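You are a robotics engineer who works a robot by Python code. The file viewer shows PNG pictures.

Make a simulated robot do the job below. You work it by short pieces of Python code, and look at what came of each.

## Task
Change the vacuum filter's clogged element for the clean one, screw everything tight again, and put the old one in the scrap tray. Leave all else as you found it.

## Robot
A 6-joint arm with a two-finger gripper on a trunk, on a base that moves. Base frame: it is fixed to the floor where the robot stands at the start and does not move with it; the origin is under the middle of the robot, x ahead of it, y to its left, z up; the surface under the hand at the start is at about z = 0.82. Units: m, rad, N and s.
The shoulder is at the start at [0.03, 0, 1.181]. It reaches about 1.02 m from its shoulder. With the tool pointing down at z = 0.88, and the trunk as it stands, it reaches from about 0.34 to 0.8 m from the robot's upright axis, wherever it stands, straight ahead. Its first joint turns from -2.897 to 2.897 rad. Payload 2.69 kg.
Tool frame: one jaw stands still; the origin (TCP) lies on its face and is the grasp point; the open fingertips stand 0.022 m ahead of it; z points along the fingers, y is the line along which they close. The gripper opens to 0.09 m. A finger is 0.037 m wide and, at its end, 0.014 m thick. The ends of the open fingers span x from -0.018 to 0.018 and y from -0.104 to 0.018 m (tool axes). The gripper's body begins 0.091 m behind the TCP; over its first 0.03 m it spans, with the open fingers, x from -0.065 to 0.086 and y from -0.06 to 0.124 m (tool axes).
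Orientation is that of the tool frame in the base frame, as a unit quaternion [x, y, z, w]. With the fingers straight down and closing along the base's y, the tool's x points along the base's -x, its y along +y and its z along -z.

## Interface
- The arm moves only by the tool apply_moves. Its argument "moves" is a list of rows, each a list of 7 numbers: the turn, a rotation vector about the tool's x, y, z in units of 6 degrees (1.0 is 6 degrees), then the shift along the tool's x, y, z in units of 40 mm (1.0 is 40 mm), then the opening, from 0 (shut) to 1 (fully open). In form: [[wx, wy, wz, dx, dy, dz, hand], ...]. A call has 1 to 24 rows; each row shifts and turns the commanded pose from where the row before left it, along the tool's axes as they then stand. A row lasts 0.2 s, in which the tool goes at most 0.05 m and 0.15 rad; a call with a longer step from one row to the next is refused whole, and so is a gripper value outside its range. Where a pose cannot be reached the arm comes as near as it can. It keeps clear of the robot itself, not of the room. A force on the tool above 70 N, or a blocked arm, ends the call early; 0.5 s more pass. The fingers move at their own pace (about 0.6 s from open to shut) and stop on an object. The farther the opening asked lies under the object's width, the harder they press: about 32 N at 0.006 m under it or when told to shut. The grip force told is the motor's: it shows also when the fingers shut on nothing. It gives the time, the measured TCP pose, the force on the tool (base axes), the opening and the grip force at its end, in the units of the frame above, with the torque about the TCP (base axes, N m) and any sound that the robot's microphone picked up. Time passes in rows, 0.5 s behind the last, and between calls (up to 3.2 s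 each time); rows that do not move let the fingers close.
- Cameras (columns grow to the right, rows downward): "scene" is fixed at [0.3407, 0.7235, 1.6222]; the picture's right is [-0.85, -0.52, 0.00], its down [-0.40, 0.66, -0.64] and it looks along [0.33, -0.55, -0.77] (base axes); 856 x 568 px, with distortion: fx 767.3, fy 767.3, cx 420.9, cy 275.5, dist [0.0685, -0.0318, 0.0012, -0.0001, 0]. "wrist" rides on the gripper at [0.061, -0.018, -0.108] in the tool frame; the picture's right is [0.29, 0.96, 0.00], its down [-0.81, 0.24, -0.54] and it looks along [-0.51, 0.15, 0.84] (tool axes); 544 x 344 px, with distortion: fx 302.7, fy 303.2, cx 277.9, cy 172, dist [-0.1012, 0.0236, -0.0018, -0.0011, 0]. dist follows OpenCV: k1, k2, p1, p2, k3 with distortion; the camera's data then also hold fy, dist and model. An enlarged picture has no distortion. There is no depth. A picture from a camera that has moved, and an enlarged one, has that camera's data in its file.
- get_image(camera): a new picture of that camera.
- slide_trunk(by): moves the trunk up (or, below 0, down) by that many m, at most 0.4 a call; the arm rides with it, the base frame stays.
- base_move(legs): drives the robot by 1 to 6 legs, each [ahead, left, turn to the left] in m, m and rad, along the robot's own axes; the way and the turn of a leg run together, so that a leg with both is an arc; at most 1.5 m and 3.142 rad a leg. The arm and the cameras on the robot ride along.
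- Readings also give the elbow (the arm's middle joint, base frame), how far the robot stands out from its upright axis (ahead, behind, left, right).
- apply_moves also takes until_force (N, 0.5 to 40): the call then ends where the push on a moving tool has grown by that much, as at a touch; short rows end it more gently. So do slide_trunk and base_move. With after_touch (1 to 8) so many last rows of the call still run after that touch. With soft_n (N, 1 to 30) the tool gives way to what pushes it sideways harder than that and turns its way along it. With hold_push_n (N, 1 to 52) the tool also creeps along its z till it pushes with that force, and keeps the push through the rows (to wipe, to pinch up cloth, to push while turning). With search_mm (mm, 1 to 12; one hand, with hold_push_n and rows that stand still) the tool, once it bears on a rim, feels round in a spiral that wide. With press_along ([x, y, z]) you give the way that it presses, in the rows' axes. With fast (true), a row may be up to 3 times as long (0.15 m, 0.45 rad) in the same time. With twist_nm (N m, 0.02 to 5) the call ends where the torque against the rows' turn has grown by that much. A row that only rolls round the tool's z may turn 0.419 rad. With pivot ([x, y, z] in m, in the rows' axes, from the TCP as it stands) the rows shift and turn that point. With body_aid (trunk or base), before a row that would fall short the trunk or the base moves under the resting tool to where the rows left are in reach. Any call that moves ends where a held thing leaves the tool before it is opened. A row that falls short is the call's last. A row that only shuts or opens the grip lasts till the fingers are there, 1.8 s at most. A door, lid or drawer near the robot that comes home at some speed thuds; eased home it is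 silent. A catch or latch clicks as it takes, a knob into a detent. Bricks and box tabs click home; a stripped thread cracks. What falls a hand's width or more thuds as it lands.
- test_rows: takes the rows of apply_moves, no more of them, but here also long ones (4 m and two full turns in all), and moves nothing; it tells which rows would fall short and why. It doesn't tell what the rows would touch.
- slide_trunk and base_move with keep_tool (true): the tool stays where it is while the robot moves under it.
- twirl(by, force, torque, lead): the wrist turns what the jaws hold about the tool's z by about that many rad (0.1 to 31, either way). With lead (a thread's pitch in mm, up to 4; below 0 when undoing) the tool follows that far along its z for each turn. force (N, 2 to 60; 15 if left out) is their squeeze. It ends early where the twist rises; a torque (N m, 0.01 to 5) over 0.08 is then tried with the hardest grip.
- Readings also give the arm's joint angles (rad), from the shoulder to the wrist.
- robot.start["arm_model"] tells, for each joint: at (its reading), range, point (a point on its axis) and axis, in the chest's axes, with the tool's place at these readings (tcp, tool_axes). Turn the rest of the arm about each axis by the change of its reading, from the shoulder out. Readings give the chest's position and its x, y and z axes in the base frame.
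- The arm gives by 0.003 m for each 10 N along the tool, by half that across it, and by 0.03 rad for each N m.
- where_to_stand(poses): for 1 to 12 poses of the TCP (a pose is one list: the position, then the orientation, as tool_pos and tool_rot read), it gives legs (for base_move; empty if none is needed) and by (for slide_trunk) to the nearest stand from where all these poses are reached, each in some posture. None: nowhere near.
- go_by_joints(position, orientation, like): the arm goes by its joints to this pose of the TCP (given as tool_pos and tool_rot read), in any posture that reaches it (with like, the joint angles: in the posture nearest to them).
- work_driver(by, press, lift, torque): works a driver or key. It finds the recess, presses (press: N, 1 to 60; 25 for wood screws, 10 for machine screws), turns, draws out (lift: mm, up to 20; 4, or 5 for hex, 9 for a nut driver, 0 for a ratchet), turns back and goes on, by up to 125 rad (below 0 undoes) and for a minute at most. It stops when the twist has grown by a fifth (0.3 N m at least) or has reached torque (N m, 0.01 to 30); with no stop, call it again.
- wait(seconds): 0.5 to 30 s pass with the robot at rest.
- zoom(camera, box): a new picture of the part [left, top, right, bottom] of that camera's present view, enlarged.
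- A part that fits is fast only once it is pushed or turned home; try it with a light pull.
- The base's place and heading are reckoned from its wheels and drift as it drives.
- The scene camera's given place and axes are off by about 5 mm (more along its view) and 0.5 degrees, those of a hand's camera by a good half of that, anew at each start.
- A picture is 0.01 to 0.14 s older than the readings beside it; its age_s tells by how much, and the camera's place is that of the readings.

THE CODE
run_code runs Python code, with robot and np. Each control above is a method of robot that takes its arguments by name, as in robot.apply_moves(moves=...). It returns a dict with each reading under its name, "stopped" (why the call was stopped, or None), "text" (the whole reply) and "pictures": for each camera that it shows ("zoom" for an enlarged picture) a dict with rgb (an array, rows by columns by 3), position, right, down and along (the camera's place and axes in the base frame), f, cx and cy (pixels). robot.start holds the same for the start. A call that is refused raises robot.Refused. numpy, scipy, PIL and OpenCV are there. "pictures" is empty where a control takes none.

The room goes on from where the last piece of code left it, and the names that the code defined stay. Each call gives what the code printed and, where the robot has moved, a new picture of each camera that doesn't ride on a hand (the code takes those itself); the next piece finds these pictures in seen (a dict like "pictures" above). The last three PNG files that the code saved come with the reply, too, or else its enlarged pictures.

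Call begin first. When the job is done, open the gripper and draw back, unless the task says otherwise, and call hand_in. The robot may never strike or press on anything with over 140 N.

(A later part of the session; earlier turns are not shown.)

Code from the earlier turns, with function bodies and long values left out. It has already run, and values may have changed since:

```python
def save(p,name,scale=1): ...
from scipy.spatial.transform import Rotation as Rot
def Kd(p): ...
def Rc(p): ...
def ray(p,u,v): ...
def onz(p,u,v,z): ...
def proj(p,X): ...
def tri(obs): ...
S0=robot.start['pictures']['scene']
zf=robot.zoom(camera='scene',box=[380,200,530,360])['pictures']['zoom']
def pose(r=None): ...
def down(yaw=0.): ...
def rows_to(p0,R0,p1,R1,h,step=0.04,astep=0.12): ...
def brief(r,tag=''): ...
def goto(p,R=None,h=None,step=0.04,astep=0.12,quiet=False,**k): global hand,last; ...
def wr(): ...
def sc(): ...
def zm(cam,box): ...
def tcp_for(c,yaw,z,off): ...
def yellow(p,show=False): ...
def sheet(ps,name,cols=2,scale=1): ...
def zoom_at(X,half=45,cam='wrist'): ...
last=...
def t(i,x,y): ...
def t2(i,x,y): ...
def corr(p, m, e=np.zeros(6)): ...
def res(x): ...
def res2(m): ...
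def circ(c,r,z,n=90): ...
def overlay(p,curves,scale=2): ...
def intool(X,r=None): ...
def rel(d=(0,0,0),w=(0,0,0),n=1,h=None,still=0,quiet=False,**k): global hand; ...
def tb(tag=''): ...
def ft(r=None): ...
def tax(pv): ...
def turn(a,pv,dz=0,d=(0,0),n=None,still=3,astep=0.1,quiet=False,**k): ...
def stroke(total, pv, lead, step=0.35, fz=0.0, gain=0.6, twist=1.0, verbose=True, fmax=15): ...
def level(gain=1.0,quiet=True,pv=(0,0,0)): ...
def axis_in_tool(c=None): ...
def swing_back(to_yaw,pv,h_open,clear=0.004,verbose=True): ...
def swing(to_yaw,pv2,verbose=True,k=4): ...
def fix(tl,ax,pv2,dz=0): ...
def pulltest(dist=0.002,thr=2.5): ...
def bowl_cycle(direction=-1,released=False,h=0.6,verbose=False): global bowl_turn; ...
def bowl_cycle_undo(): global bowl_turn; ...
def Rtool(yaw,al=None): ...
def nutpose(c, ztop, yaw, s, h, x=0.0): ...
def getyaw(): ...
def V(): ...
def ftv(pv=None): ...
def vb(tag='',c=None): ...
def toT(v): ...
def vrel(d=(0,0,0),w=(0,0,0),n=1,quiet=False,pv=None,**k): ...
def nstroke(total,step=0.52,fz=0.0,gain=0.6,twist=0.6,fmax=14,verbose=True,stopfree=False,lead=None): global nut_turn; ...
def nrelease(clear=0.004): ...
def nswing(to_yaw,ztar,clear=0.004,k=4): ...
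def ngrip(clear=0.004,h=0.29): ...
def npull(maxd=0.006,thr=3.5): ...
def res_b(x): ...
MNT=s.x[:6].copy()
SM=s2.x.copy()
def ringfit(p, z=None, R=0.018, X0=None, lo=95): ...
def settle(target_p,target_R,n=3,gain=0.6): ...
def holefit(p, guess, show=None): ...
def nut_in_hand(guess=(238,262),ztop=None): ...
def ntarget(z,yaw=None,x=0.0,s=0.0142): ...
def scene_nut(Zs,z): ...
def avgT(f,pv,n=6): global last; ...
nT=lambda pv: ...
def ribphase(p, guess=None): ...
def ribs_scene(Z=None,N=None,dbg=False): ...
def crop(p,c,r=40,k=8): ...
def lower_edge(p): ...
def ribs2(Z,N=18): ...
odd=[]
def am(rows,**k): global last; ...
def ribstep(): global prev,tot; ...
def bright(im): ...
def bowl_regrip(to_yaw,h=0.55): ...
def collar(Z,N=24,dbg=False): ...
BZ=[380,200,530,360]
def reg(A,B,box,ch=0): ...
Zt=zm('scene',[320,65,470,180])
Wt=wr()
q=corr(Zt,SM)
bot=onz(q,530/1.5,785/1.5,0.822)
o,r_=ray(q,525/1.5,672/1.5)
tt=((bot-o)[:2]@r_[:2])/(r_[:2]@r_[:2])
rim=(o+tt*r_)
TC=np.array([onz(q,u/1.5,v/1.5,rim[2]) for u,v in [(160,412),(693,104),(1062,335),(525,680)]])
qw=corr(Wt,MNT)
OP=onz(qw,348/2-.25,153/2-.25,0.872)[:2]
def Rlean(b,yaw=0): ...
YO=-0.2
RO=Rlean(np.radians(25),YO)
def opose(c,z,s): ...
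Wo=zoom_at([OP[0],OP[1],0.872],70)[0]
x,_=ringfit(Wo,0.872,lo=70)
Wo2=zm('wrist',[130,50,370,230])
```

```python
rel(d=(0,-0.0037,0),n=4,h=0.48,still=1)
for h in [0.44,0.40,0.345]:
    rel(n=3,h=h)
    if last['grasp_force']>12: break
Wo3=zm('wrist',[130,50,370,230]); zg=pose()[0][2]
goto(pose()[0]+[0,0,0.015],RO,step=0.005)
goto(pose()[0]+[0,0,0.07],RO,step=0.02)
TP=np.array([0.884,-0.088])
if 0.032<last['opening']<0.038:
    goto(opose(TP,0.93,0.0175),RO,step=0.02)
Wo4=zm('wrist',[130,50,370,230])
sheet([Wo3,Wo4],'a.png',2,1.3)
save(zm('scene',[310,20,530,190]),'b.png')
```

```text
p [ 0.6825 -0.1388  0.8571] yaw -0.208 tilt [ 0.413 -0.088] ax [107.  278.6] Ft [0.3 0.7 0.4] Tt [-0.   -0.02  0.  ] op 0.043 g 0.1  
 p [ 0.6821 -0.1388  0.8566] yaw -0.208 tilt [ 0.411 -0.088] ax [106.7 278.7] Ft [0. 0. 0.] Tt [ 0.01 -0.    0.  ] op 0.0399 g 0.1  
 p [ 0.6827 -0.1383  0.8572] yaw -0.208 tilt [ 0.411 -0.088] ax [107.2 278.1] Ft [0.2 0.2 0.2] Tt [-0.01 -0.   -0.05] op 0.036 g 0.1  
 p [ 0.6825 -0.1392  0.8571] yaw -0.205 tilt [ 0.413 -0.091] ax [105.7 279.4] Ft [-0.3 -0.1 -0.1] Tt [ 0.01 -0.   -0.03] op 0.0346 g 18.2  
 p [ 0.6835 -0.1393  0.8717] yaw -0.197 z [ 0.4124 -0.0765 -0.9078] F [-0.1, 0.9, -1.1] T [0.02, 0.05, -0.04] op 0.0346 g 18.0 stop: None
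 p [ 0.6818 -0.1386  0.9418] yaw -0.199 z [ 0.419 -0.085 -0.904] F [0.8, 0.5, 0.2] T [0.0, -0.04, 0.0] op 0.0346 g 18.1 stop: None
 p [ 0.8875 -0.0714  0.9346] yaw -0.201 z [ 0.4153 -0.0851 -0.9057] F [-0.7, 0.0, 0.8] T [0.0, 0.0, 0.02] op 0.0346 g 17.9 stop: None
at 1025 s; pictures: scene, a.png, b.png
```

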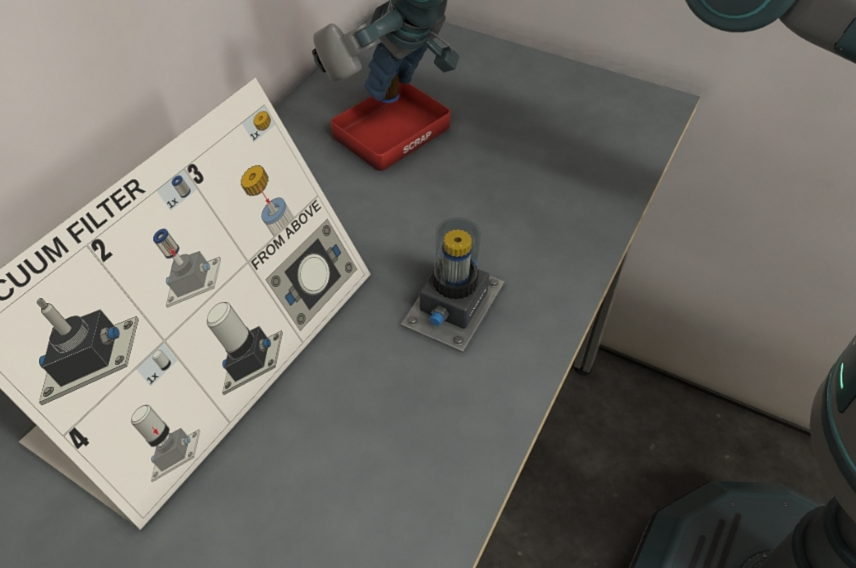

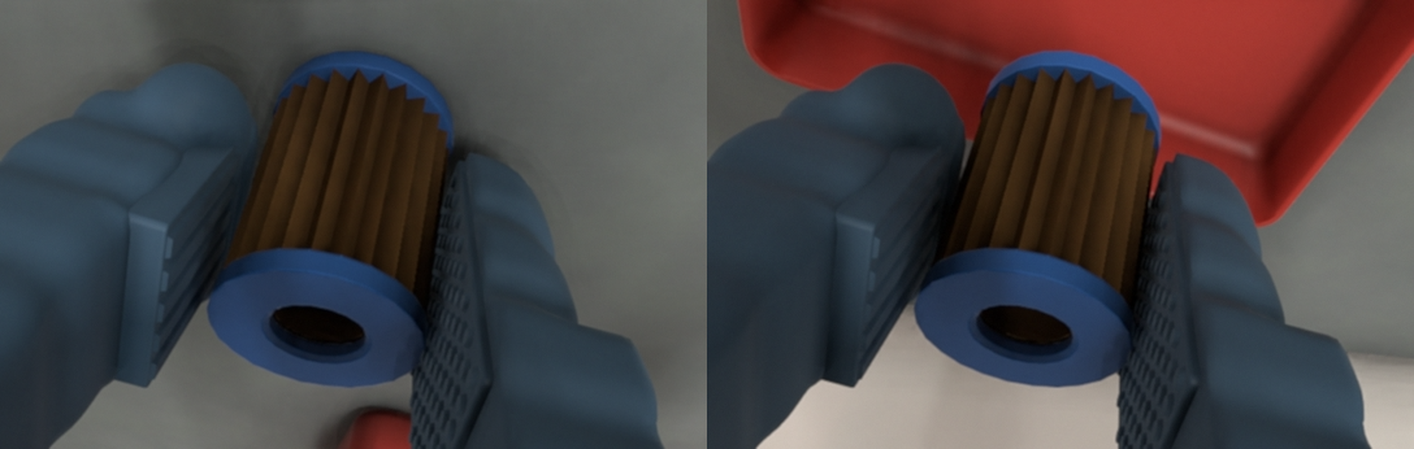

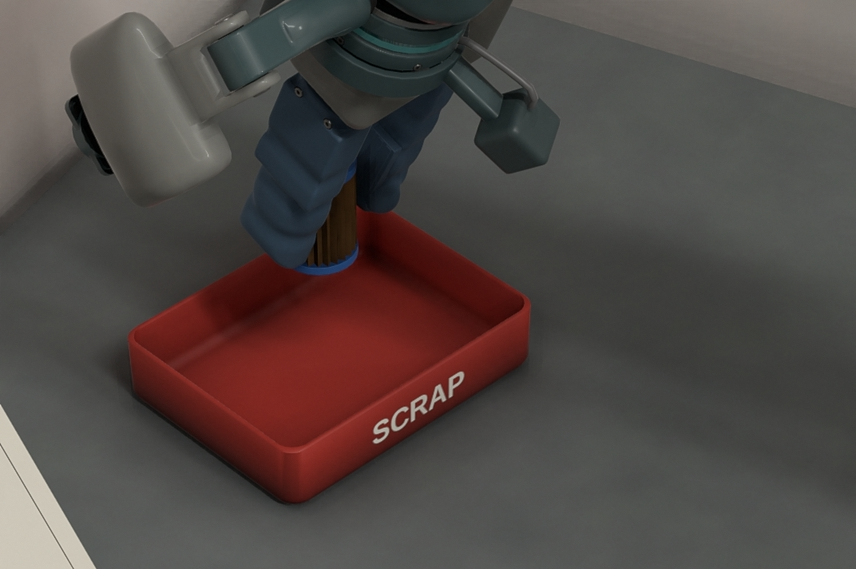

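```python
goto(opose(TP,0.875,0.0175),RO,step=0.005,until_force=4)
if not last['stopped']:
    goto(opose(TP,0.848,0.0175),RO,step=0.0015,until_force=2.5)
print('height over its table height mm',(pose()[0][2]-zg)*1000)
save(zm('wrist',[100,20,440,250]),'a.png',1.5)
save(zm('scene',[310,40,500,180]),'b.png')
```

```text
p [ 0.8831 -0.0716  0.8797] yaw -0.204 z [ 0.4132 -0.0873 -0.9064] F [0.0, -0.2, 0.0] T [0.0, -0.03, -0.03] op 0.0346 g 18.2 stop: None
 p [ 0.8855 -0.0718  0.8601] yaw -0.201 z [ 0.4153 -0.0851 -0.9057] F [0.4, 0.6, 0.5] T [0.02, 0.0, -0.02] op 0.0346 g 17.9 stop: stopped in row 17: the force on the tool changed by as much as was asked; the commanded pose now lies on the row's line, as far along as the tool got
height over its table height mm 3.0000000000000027
at 1032 s; pictures: scene, a.png, b.png
```

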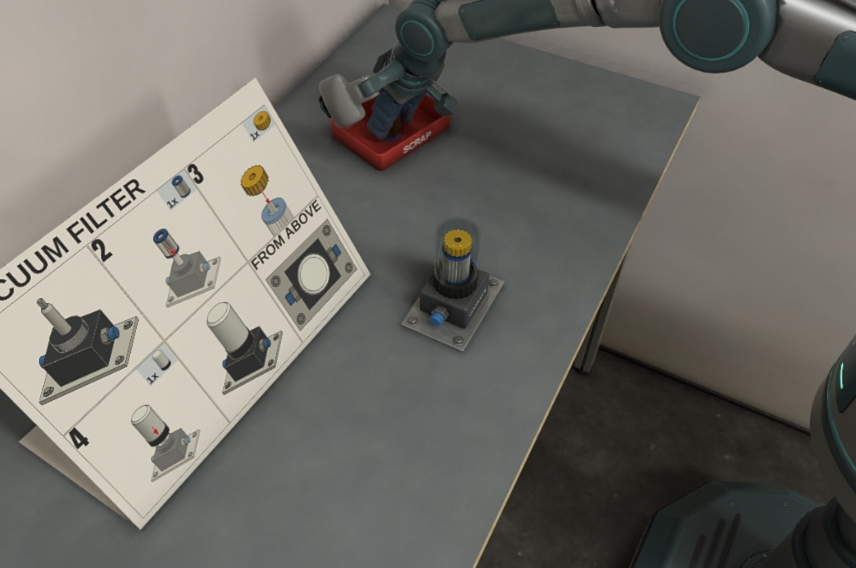

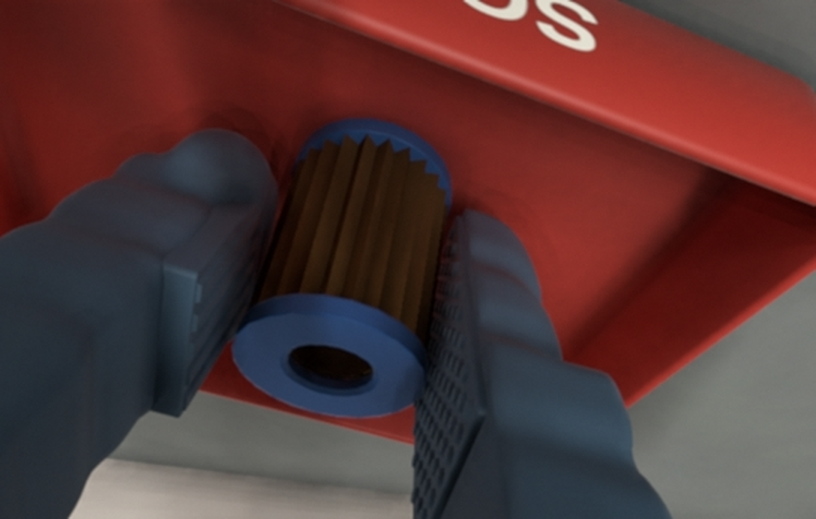

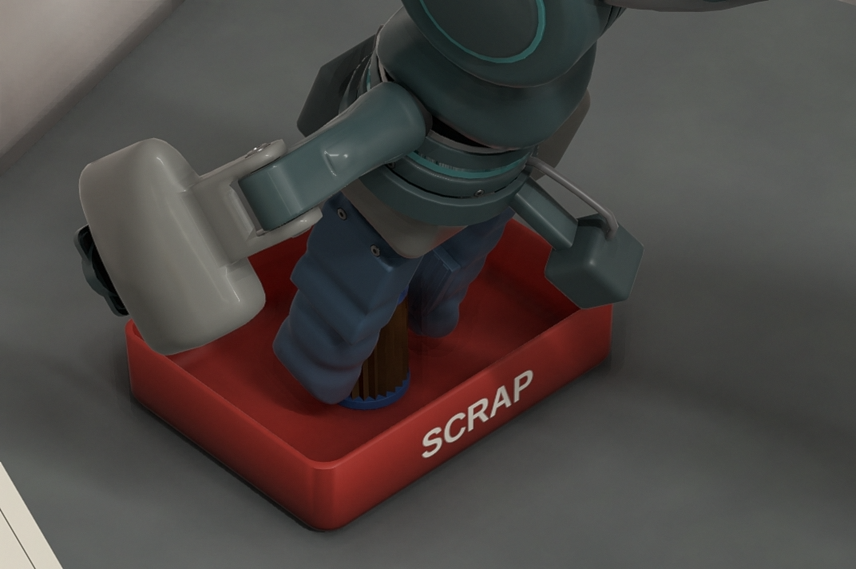

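```python
rel(d=RO.inv().apply([0,0,-0.0006]),n=1,still=1,quiet=True)
rel(n=3,h=0.42,quiet=True); rel(d=(0,0.005,0),n=2,h=0.56,quiet=True); brief(last)
goto(pose()[0]+[0,0,0.10],RO,step=0.015)
goto([0.70,-0.12,1.06],down(0),h=1.0,step=0.03,astep=0.08)
goto([0.52,-0.10,1.12],down(0),step=0.03)
last=robot.wait(seconds=3); print(last['text'])
Zf=zm('scene',BZ); print('collar',collar(Zf),'ribs',ribs2(Zf),reg(zf,Zf,(420,127,456,156)))
save(Zf,'a.png'); save(zm('scene',[320,65,470,180]),'b.png')
Sf=sc(); save({'rgb':np.clip(np.abs(Sf['rgb'].astype(int)-S0['rgb'].astype(int))*3,0,255).astype(np.uint8)},'c.png'); print(odd)
```

```text
p [ 0.8862 -0.0662  0.8601] yaw -0.199 z [ 0.41   -0.0821 -0.9084] F [0.5, 0.2, -0.2] T [-0.01, -0.01, -0.03] op 0.0505 g 0.0 stop: None
 p [ 0.8858 -0.0644  0.9599] yaw -0.199 z [ 0.41   -0.0821 -0.9084] F [0.4, -0.1, -0.7] T [0.0, -0.03, 0.0] op 0.0505 g 0.1 stop: None
 p [ 0.6996 -0.1192  1.0595] yaw 0.002 z [ 0.004 -0.004 -1.   ] F [0.3, 0.0, 0.6] T [0.0, -0.01, 0.05] op 0.0894 g 0.0 stop: None
 p [ 0.5193 -0.1016  1.1183] yaw -0.008 z [ 0.004  0.004 -1.   ] F [-0.4, 0.7, 0.7] T [0.01, 0.0, -0.03] op 0.0894 g 0.1 stop: None
clock: 1043.1
tool_pos: [0.5181, -0.1008, 1.1192]
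tool_rot: [0.004, 1.0, 0.002, 0.002]
contact_force: [-1.1, -0.4, -0.1]
mean force: [-0.15, -0.06, -0.06]
ft_torque: [-0.02, -0.03, -0.01]
opening: 0.0894
grasp_force: 0.0
joint angles: [0.206, 0.335, 0.0, 1.876, 0.005, 0.925, -0.204]
elbow: [0.1967, -0.0362, 1.5504]
trunk travel left (down, up): [-0.25, 0.29]
robot x, y, heading: [0.0019, -0.0009, -0.001]
stands out: [0.595, 0.27, 0.27, 0.27]
chest position: [0.0033, -0.0015, 1.181]
chest axes: [[1.0, 0.0, -0.0027], [0.0, 1.0, 0.0005], [0.0027, -0.0005, 1.0]]
collar -0.119 ribs 0.034 (array([-0.055,  0.14 ]), 0.96)
[{'stopped in row 18': "the force on the tool changed by as much as was asked; the commanded pose now lies on the row's line, as far along as the tool got"}, {'stopped in row 2': 'the torque grew by the amount asked; the commanded pose is now the measured one'}, {'stopped in row 17': "the force on the tool changed by as much as was asked; the commanded pose now lies on the row's line, as far along as the tool got"}]
at 1043 s; pictures: scene, a.png, b.png, c.png
```

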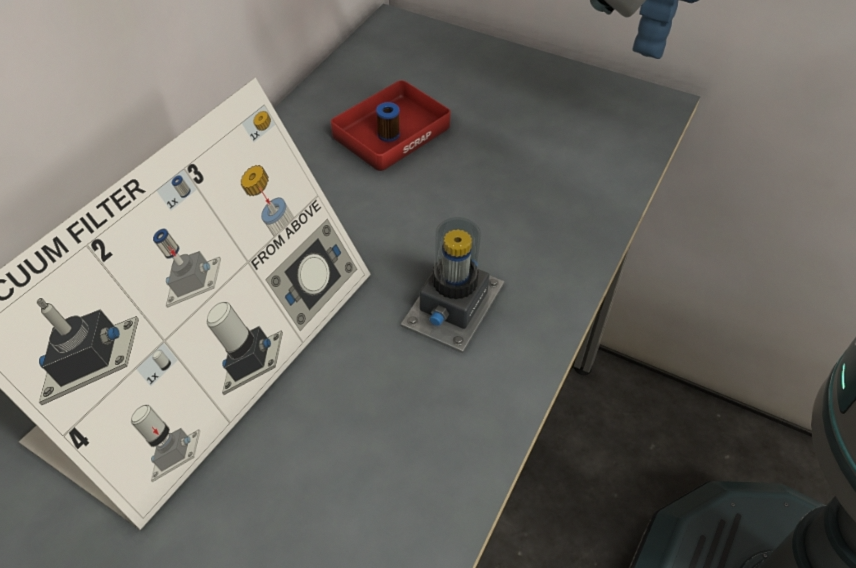

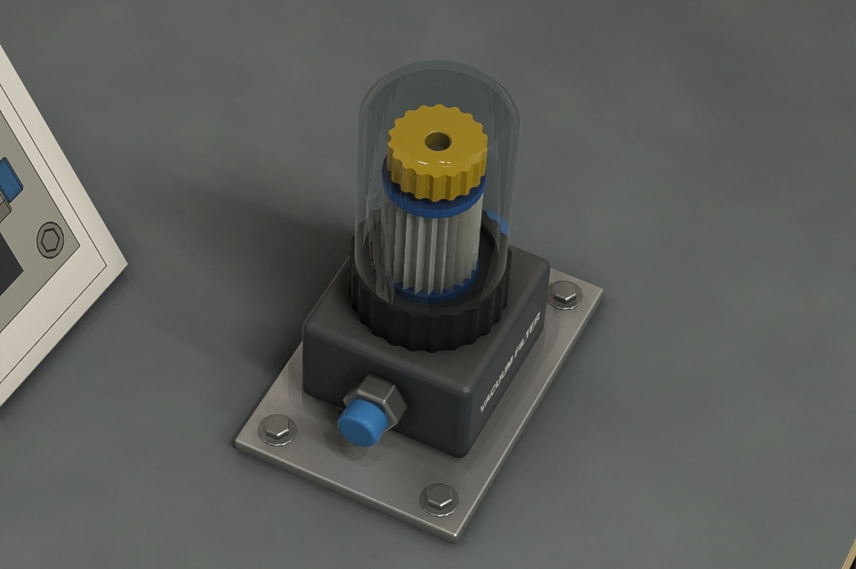

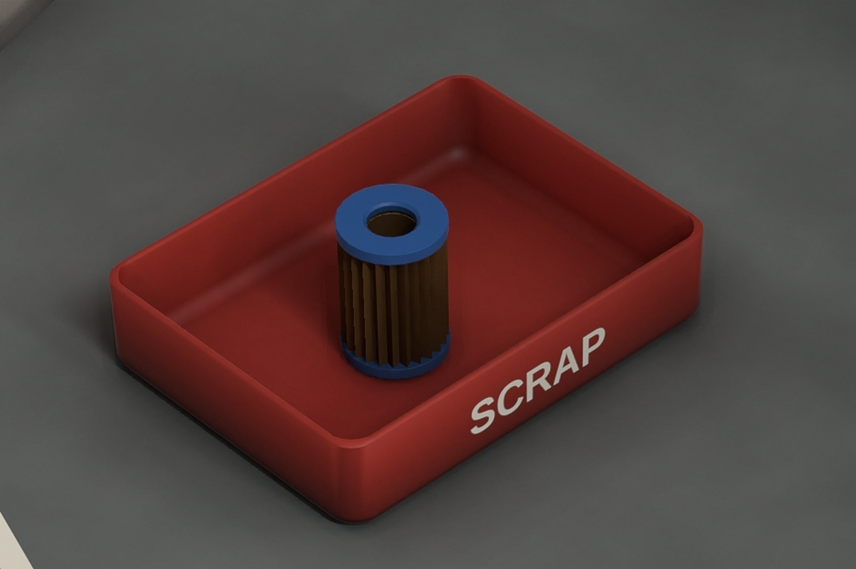

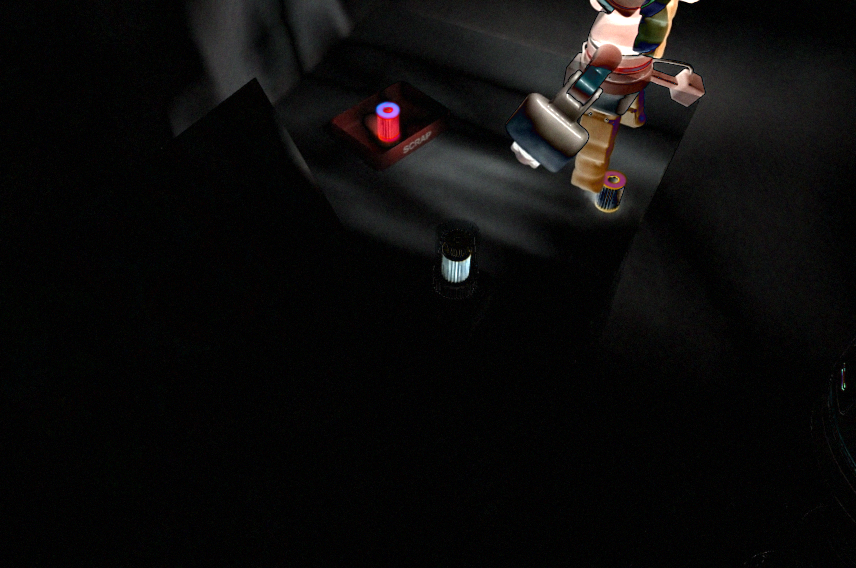

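Request:
hand_in()

```text
Handed in.
```

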